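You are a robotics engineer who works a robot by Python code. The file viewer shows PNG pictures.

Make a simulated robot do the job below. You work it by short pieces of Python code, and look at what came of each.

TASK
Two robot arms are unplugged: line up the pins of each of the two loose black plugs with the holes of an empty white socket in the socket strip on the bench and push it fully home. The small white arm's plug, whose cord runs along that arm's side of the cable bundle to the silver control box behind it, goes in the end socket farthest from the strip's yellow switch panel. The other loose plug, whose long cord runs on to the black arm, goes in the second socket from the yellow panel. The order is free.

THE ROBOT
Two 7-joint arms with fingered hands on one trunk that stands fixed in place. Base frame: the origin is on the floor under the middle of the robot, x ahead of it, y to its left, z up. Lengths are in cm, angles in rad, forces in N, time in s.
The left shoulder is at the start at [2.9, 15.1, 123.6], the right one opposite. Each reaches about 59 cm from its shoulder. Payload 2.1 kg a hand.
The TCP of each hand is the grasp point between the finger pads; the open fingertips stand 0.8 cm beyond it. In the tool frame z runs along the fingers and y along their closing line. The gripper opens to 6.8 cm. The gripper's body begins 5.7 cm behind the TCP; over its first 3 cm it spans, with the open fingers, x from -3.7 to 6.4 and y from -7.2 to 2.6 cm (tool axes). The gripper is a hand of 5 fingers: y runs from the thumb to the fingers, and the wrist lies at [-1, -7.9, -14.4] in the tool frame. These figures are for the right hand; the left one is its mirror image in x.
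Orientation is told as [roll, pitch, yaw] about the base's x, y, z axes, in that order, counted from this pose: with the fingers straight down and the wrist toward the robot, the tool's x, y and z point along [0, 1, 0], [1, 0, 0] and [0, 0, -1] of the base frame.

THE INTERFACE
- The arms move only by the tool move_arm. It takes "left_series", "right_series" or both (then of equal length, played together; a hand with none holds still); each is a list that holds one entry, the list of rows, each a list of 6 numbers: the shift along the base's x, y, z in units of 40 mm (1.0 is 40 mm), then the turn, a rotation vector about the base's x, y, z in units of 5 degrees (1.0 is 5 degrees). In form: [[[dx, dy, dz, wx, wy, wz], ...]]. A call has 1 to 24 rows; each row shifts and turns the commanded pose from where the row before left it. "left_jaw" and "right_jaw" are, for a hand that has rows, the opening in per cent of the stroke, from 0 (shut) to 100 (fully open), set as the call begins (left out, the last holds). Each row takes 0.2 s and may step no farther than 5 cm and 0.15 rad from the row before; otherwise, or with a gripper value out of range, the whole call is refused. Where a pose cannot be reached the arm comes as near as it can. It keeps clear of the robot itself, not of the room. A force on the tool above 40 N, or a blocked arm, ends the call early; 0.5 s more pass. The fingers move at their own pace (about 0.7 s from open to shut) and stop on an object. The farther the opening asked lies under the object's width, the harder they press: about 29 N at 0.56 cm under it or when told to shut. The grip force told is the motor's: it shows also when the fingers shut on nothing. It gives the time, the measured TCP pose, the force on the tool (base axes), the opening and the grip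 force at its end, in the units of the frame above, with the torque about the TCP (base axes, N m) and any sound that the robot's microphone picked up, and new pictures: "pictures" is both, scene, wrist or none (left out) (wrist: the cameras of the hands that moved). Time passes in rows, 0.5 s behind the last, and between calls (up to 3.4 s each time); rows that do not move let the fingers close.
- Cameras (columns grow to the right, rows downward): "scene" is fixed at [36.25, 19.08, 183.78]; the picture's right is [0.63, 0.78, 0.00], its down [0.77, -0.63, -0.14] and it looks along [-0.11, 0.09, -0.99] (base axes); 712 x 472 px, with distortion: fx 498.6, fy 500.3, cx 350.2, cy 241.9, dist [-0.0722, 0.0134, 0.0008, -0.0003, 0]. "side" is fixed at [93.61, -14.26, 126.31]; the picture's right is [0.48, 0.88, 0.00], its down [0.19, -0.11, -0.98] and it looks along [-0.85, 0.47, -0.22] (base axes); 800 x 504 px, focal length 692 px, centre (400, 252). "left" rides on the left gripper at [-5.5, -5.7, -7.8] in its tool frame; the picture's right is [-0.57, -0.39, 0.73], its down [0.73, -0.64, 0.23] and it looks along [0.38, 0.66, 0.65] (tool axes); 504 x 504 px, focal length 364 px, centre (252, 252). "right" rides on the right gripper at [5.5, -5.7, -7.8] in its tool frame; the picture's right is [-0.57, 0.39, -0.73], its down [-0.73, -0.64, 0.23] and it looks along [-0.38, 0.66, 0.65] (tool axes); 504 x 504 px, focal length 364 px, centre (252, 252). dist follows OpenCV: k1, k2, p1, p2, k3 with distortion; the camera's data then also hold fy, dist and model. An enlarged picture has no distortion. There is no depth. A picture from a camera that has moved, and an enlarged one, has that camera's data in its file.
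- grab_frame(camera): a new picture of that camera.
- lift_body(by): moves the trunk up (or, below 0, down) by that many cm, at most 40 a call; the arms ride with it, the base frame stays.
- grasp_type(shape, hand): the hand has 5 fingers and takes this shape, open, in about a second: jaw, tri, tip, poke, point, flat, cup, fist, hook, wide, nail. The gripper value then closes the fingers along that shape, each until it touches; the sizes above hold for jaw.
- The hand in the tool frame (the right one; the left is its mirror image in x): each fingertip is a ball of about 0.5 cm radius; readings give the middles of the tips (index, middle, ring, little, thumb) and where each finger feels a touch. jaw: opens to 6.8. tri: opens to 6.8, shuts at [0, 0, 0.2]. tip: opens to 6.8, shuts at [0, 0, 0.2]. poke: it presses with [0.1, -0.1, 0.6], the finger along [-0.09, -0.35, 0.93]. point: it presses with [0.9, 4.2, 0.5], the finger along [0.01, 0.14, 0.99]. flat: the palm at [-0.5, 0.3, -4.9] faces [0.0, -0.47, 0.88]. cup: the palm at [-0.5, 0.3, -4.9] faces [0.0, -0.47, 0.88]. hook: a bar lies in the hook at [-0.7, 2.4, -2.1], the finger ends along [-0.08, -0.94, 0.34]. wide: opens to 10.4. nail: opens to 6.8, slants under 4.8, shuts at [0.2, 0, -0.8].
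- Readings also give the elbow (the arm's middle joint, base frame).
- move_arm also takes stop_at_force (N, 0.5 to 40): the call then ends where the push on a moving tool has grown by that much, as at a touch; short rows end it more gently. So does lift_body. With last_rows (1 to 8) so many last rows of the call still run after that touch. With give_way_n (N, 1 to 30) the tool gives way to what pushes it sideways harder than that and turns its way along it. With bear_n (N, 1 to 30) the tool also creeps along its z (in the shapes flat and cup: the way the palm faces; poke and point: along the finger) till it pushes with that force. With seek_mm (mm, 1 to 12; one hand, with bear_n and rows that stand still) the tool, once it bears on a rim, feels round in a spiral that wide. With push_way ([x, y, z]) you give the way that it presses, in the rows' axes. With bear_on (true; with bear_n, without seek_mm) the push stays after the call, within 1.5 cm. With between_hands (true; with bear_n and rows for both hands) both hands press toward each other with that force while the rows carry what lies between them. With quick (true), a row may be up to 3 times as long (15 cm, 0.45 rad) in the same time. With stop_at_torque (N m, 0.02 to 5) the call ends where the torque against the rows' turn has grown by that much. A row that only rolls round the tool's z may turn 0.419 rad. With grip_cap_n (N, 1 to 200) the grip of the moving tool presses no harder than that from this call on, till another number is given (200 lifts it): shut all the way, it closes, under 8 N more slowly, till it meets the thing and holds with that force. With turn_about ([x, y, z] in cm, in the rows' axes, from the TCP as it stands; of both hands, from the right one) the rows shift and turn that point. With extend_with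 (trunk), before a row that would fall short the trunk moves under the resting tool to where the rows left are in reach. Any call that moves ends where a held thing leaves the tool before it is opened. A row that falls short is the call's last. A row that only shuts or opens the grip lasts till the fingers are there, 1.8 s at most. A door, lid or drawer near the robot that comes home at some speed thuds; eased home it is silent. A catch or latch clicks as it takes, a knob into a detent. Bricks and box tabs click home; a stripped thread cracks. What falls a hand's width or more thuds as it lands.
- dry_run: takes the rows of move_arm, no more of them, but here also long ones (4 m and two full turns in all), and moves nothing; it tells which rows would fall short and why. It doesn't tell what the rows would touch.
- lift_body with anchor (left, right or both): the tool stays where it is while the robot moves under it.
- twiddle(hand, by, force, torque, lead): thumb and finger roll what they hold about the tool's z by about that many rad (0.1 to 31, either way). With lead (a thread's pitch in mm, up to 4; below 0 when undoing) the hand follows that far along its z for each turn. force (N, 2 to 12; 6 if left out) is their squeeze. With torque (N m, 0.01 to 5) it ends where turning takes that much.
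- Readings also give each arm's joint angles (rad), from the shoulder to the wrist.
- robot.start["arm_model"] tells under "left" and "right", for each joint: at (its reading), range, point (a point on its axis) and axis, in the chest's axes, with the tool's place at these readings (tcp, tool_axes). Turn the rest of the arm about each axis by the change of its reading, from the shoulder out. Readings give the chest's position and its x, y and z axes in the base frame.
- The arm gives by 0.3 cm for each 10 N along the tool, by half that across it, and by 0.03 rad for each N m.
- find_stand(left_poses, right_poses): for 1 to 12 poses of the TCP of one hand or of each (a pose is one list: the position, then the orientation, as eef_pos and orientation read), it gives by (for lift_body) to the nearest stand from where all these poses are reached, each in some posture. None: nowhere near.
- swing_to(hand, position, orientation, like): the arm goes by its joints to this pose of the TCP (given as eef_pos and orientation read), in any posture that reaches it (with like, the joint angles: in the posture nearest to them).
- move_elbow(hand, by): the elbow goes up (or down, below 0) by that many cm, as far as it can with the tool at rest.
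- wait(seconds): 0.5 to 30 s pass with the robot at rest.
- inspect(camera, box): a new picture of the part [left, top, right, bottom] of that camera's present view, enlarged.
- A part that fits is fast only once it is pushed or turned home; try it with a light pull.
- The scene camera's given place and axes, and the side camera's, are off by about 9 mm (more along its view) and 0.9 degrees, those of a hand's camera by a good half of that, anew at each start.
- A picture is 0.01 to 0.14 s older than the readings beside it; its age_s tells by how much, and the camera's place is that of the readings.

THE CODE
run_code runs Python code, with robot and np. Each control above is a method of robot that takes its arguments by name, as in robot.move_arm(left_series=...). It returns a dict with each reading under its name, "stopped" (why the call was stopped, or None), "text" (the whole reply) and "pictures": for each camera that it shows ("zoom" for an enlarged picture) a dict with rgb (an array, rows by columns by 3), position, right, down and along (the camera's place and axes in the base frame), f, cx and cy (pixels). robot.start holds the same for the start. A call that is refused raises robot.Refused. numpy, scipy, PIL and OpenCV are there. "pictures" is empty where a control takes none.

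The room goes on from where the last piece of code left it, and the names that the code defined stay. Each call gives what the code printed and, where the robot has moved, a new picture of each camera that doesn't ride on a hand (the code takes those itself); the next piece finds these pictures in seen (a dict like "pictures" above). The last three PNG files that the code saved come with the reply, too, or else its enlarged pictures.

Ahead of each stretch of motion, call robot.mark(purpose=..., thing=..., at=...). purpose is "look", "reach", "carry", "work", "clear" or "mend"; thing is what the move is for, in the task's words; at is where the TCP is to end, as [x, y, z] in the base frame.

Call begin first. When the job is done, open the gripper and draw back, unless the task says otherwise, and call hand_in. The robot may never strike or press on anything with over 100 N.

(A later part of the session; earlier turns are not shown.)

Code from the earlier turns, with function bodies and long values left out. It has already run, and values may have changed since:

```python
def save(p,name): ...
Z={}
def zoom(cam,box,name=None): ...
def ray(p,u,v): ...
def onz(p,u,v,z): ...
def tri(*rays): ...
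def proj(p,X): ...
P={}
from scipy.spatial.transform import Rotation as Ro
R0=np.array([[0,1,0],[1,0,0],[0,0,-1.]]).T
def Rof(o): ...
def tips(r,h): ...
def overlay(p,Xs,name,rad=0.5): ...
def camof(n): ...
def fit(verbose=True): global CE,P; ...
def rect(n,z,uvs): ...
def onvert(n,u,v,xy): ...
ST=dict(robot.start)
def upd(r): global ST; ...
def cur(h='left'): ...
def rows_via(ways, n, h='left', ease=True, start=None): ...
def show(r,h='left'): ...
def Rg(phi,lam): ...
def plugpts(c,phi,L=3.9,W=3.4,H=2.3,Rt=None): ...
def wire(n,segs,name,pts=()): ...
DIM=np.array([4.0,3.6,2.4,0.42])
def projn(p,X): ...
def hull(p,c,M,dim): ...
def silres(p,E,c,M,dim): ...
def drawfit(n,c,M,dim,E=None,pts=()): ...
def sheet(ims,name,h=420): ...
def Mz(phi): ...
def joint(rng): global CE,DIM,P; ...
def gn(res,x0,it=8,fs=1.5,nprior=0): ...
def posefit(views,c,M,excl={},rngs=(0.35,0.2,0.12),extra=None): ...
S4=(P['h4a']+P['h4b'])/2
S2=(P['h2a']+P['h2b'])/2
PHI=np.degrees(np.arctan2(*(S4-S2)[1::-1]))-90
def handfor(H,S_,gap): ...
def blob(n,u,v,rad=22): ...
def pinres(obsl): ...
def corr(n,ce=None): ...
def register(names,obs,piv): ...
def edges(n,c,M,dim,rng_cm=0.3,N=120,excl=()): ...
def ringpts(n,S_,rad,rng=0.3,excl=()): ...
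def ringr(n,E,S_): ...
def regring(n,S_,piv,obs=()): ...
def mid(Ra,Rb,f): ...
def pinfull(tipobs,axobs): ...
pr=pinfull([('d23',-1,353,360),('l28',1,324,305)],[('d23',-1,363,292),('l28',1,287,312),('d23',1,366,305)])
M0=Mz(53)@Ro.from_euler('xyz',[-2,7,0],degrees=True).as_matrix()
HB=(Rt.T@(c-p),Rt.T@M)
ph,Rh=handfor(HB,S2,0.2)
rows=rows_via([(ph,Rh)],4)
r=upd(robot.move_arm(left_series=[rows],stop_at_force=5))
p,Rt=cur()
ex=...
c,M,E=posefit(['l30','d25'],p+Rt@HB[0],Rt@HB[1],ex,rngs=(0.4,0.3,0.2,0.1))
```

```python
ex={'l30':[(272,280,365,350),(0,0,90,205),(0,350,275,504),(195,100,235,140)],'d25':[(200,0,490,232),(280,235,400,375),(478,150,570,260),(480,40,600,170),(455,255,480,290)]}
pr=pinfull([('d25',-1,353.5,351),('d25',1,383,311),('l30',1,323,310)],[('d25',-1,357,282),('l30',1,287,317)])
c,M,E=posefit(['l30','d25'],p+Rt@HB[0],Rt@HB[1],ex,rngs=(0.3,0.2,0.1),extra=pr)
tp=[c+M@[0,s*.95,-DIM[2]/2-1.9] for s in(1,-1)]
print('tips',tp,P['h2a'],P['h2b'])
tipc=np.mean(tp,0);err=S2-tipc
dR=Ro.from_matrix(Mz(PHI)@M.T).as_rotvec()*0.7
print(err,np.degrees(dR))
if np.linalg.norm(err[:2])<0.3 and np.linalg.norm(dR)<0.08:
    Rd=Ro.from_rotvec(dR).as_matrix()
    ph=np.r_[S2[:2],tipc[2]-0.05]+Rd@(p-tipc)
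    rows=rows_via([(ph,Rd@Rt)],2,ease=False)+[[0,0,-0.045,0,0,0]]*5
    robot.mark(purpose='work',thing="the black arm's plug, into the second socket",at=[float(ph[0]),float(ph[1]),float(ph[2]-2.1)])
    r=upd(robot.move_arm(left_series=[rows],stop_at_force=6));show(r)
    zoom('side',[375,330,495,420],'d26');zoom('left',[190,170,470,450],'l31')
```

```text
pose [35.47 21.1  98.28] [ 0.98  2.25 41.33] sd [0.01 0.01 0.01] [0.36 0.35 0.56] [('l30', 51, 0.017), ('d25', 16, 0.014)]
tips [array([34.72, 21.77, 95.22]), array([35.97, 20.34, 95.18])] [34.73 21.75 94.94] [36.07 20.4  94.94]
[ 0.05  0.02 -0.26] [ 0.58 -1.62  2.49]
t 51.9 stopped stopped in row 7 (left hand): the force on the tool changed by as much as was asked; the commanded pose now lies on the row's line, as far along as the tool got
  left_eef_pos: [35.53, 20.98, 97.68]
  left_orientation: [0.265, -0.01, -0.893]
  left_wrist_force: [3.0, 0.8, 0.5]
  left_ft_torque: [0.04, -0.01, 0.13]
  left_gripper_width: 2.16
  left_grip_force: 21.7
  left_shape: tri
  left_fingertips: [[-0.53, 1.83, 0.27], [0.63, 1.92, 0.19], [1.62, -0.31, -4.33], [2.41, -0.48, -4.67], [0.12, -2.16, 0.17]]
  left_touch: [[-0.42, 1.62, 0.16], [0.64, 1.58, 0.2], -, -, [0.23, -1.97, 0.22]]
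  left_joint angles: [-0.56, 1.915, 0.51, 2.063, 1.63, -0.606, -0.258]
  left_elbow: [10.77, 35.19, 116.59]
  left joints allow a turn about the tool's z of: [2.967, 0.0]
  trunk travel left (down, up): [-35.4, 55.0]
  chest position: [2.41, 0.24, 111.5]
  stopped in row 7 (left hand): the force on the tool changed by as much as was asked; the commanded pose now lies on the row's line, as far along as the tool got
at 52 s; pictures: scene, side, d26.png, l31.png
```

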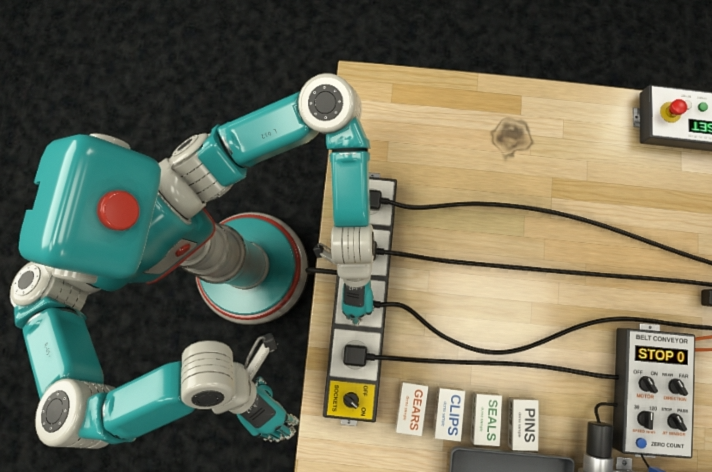

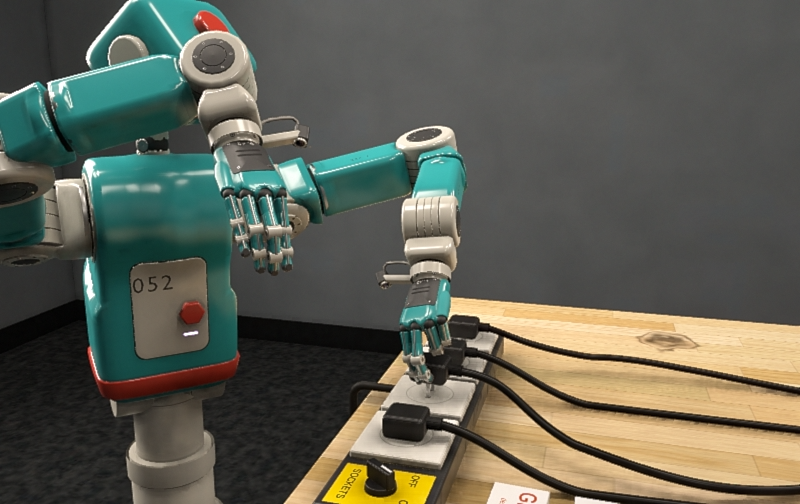

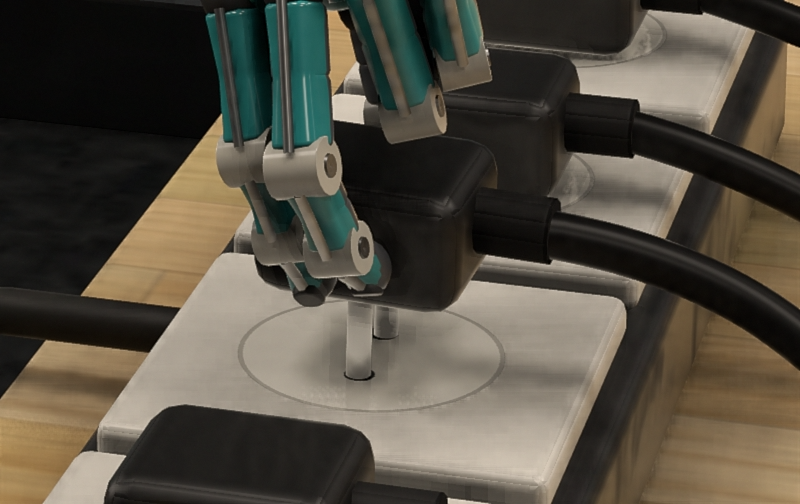

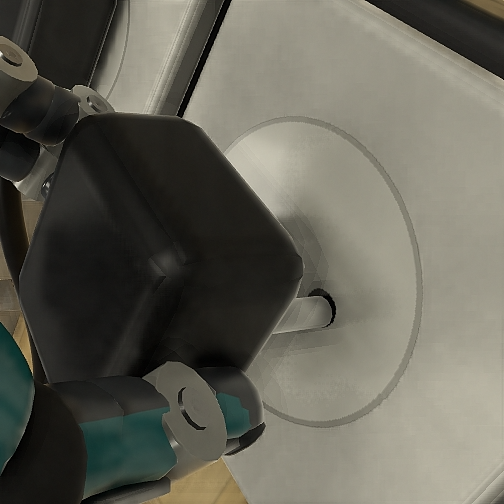

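```python
r=upd(robot.move_arm(left_series=[[[0,0,-0.04,0,0,0]]*17],left_jaw=0,grip_cap_n=200,stop_at_force=26));show(r)
zoom('side',[375,335,495,425],'d27');zoom('left',[170,150,470,450],'l32')
```

```text
t 55.8 stopped None
  left_eef_pos: [35.49, 20.81, 95.83]
  left_orientation: [0.271, -0.019, -0.891]
  left_wrist_force: [2.8, 2.0, 23.1]
  left_ft_torque: [-0.01, -0.06, 0.24]
  left_gripper_width: 2.1
  left_grip_force: 28.7
  left_shape: tri
  left_fingertips: [[-0.4, 1.73, 0.14], [0.5, 1.64, 0.19], [1.62, -0.31, -4.33], [2.41, -0.48, -4.67], [0.1, -2.3, 0.13]]
  left_touch: [[-0.43, 1.67, 0.38], [0.56, 1.55, 0.22], -, -, [0.22, -2.1, 0.14]]
  left_joint angles: [-0.635, 1.932, 0.485, 2.051, 1.552, -0.511, -0.213]
  left_elbow: [11.34, 35.18, 116.44]
  left joints allow a turn about the tool's z of: [0.0, 0.0]
  trunk travel left (down, up): [-35.4, 55.0]
  chest position: [2.12, 0.13, 111.51]
  heard: snap
at 56 s; pictures: scene, side, d27.png, l32.png
```

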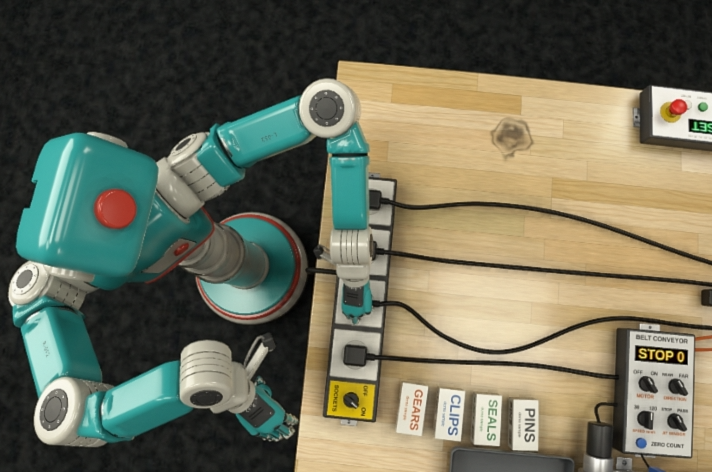

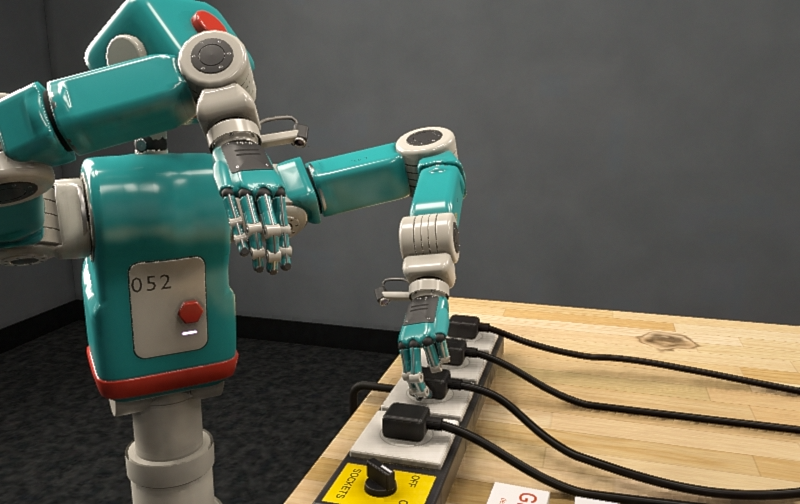

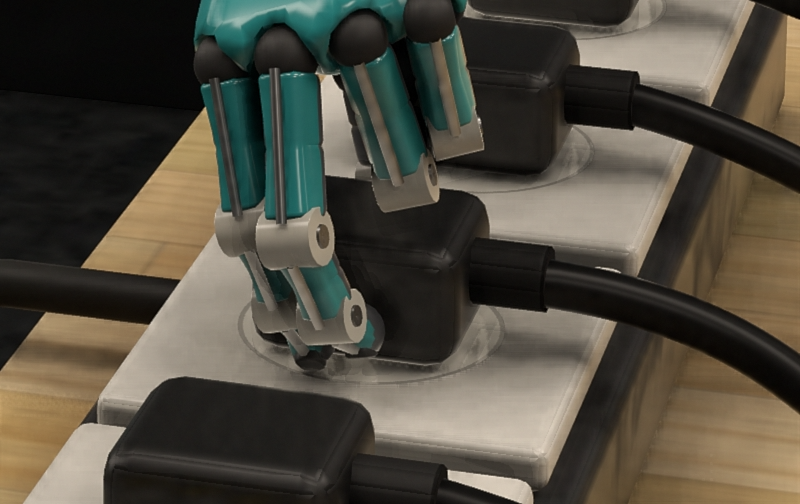

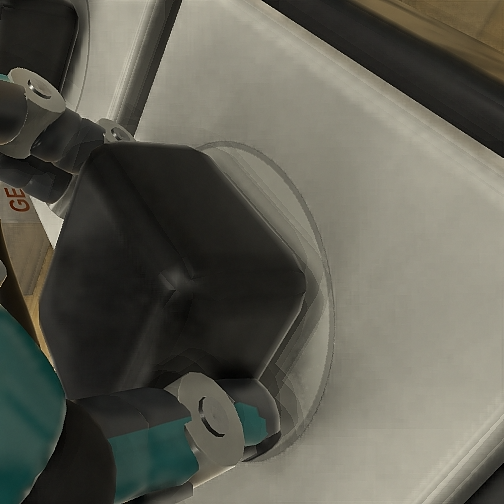

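```python
p,Rt=cur();regring('l32',S2,p)
ex={'l32':[(0,0,100,225),(0,365,285,504)],'d27':[(200,0,445,212),(230,200,388,380),(468,232,570,315),(430,0,600,180)]}
c,M,E=posefit(['l32','d27'],S2+[0,0,1.22],Mz(PHI),ex,rngs=(0.3,0.2,0.1))
print('gap',c[2]-DIM[2]/2-S2[2],S2)
sheet([drawfit(n,c,M,DIM,E[n]) for n in E],'sheet',500)
print(robot.dry_run(left_series=[[[0]*6]])['text'],tips(ST,'left'))
```

```text
reg 30 [-0.01 -0.01 -0.11] [-0.14  0.07  0.  ] 0.00673839359551498
pose [35.33 21.12 96.11] [ 2.06  1.88 44.3 ] sd [0.02 0.02 0.01] [0.83 0.72 0.81] [('l32', 52, 0.014), ('d27', 31, 0.033)]
gap -0.01916776809878229 [35.4  21.07 94.94]
every row is in reach
left fingertips at the last pose, as now bent (base frame): [[36.3, 19.4, 94.6], [36.9, 19.9, 94.9], [35.6, 21.5, 99.5], [36.0, 22.0, 100.1], [34.1, 22.8, 94.8]] [[ 36.31  19.24  95.62]
 [ 36.94  19.87  95.81]
 [ 35.55  21.37 100.43]
 [ 35.96  21.93 100.96]
 [ 34.15  22.68  95.69]]
at 56 s; pictures: scene, side, sheet.png
```

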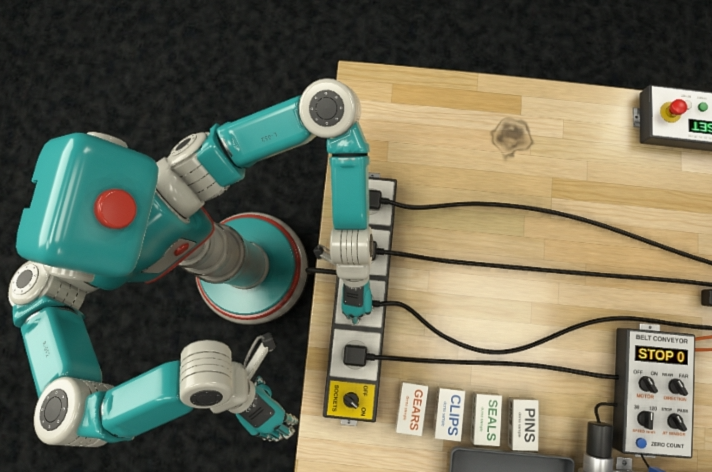

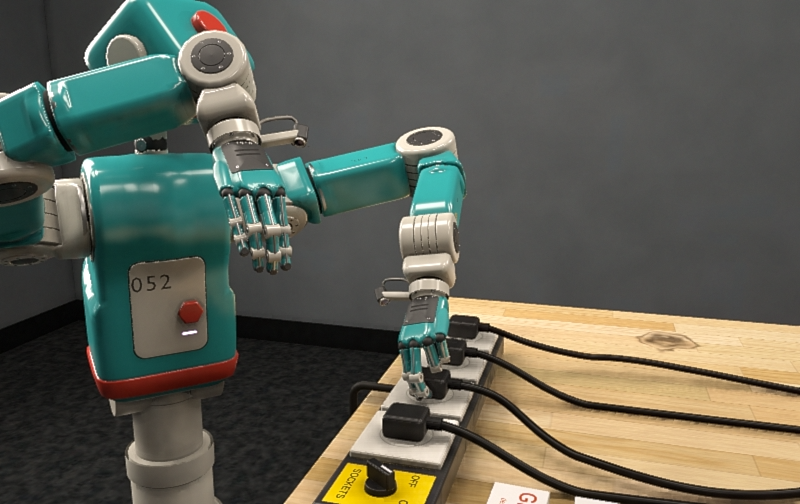

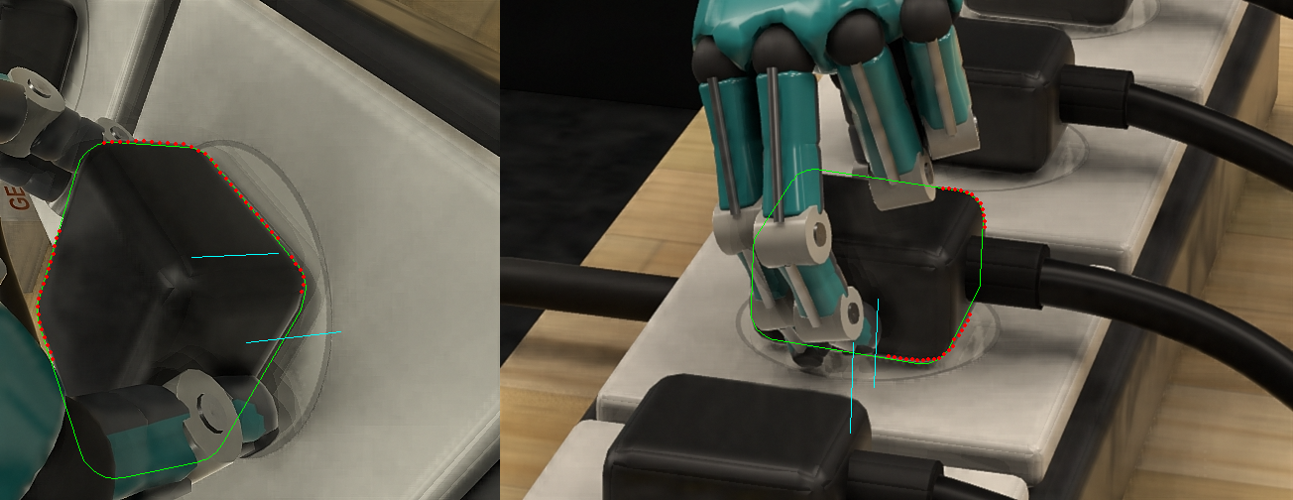

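```python
p,Rt=cur()
end=p+[-4,3,15]
p1=p+[0,0,0.35]-0.15*Rt[:,1]
ps=p+[0,0,0.05]
rows=rows_via([(p1,Rt)],3,ease=False,start=(ps,Rt))+rows_via([(p1+[0,0,4],Rt),(end,Rt)],10,start=(p1,Rt))
relief=[[0,0,0.12,0,0,0]]*2
d=robot.dry_run(left_series=[relief+rows]);print(d['text'])
if d['text'].startswith('every'):
    robot.mark(purpose='clear',thing="the black arm's plug",at=[float(x) for x in end])
    r=upd(robot.move_arm(left_series=[relief]));print(r['left_wrist_force'])
    r=upd(robot.move_arm(left_series=[rows],left_jaw=100,pictures='wrist'));show(r)
    Z['L9']=r['pictures']['left'];save(Z['L9'],'L9.png')
    zoom('side',[360,305,570,445],'d28')
```

```text
every row is in reach
left fingertips at the last pose, as now bent (base frame): [[32.3, 22.4, 110.5], [32.9, 22.9, 110.8], [31.6, 24.5, 115.4], [32.0, 25.0, 116.0], [30.1, 25.8, 110.7]]
[2.3, 0.3, 2.5]
t 59.4 stopped None
  left_eef_pos: [31.52, 23.88, 110.8]
  left_orientation: [0.264, -0.009, -0.9]
  left_wrist_force: [-0.6, 0.3, 0.4]
  left_ft_torque: [0.01, -0.03, 0.02]
  left_gripper_width: 6.15
  left_grip_force: 0.1
  left_shape: tri
  left_fingertips: [[-0.47, 3.81, 0.18], [0.57, 3.96, 0.31], [1.61, -0.45, -3.67], [2.45, -0.59, -4.12], [-0.01, -3.94, 0.05]]
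  left_joint angles: [-0.084, 1.78, 0.668, 1.97, 1.979, -1.229, -0.426]
  left_elbow: [6.8, 36.27, 116.95]
  left joints allow a turn about the tool's z of: [2.618, -3.142]
  trunk travel left (down, up): [-35.4, 55.0]
  chest position: [2.38, 0.27, 111.52]
at 60 s; pictures: scene, side, L9.png, d28.png
```

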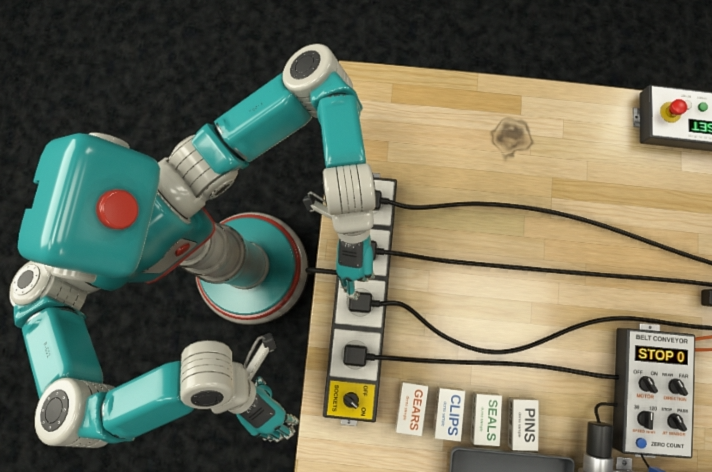

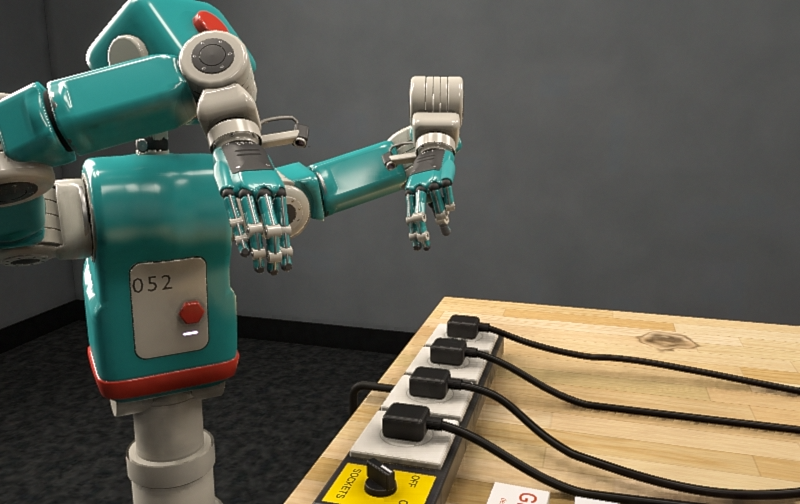

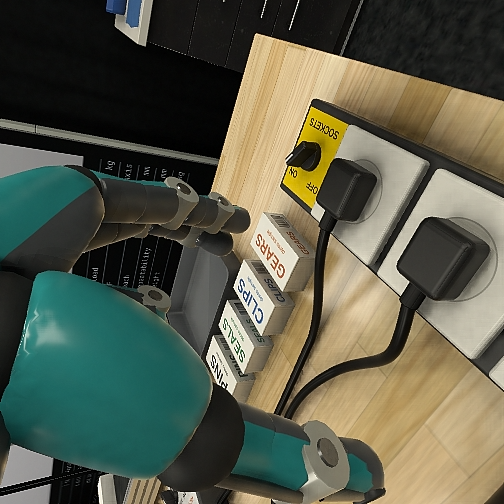

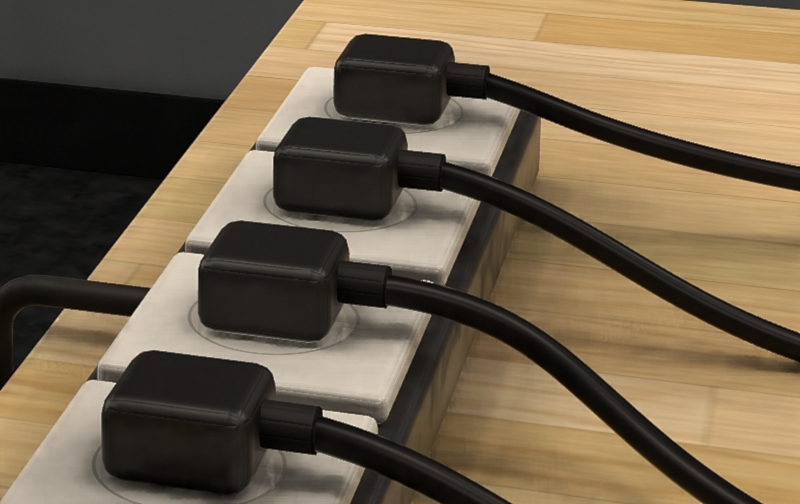

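```python
zoom('side',[360,305,570,445],'d29')
S3=(S4+S2)/2;S1=S2+(S2-S3)
ims=[]
for nm,S_ in(('4 (white arm)',S4),('3 (old)',S3),('2 (black arm)',S2),('1 (old)',S1)):
    c=S_+[0,0,DIM[2]/2];M=Mz(PHI)
    for rng in(0.25,0.12):
        E=edges('d29',c,M,DIM,rng);q=corr('d29')
        s=gn(lambda x:silres(q,E,c+[0,0,x[0]],M,DIM)/0.03,np.zeros(1),5,1.0);c=c+[0,0,s.x[0]]
    print(nm,'gap cm',round(c[2]-DIM[2]/2-S_[2],3),len(E))
zoom('scene',[612,75,712,160],'s9')
```

```text
4 (white arm) gap cm -0.006 104
3 (old) gap cm 0.015 100
2 (black arm) gap cm 0.003 109
1 (old) gap cm 0.013 86
at 62 s; pictures: d29.png, s9.png
```

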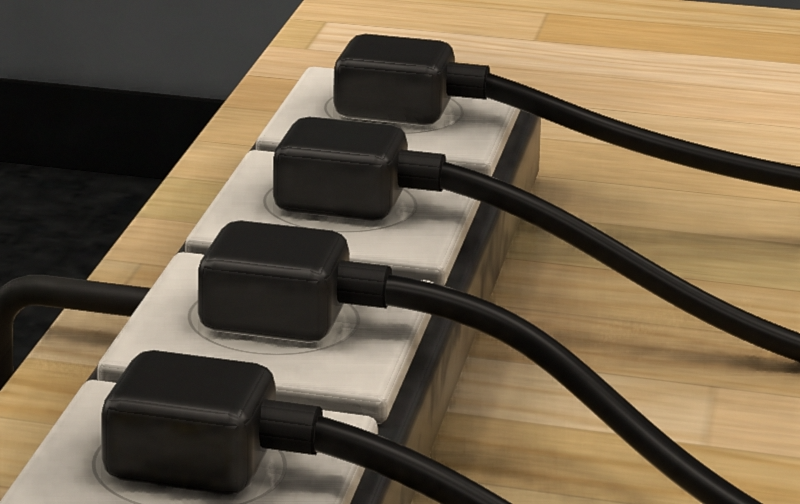

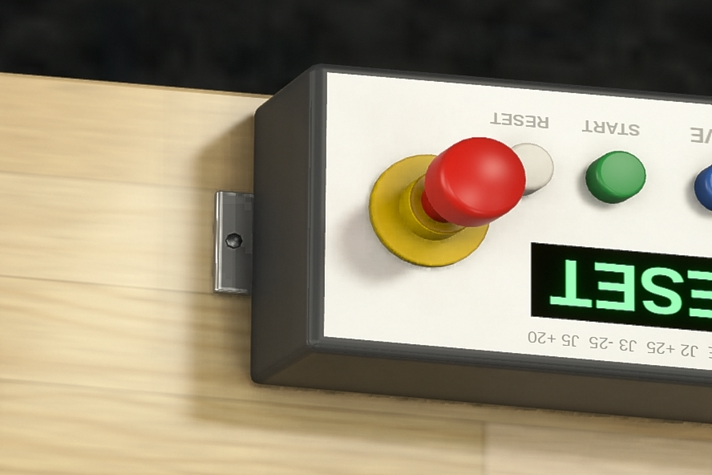

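Request:
hand_in()

```text
Handed in.
```

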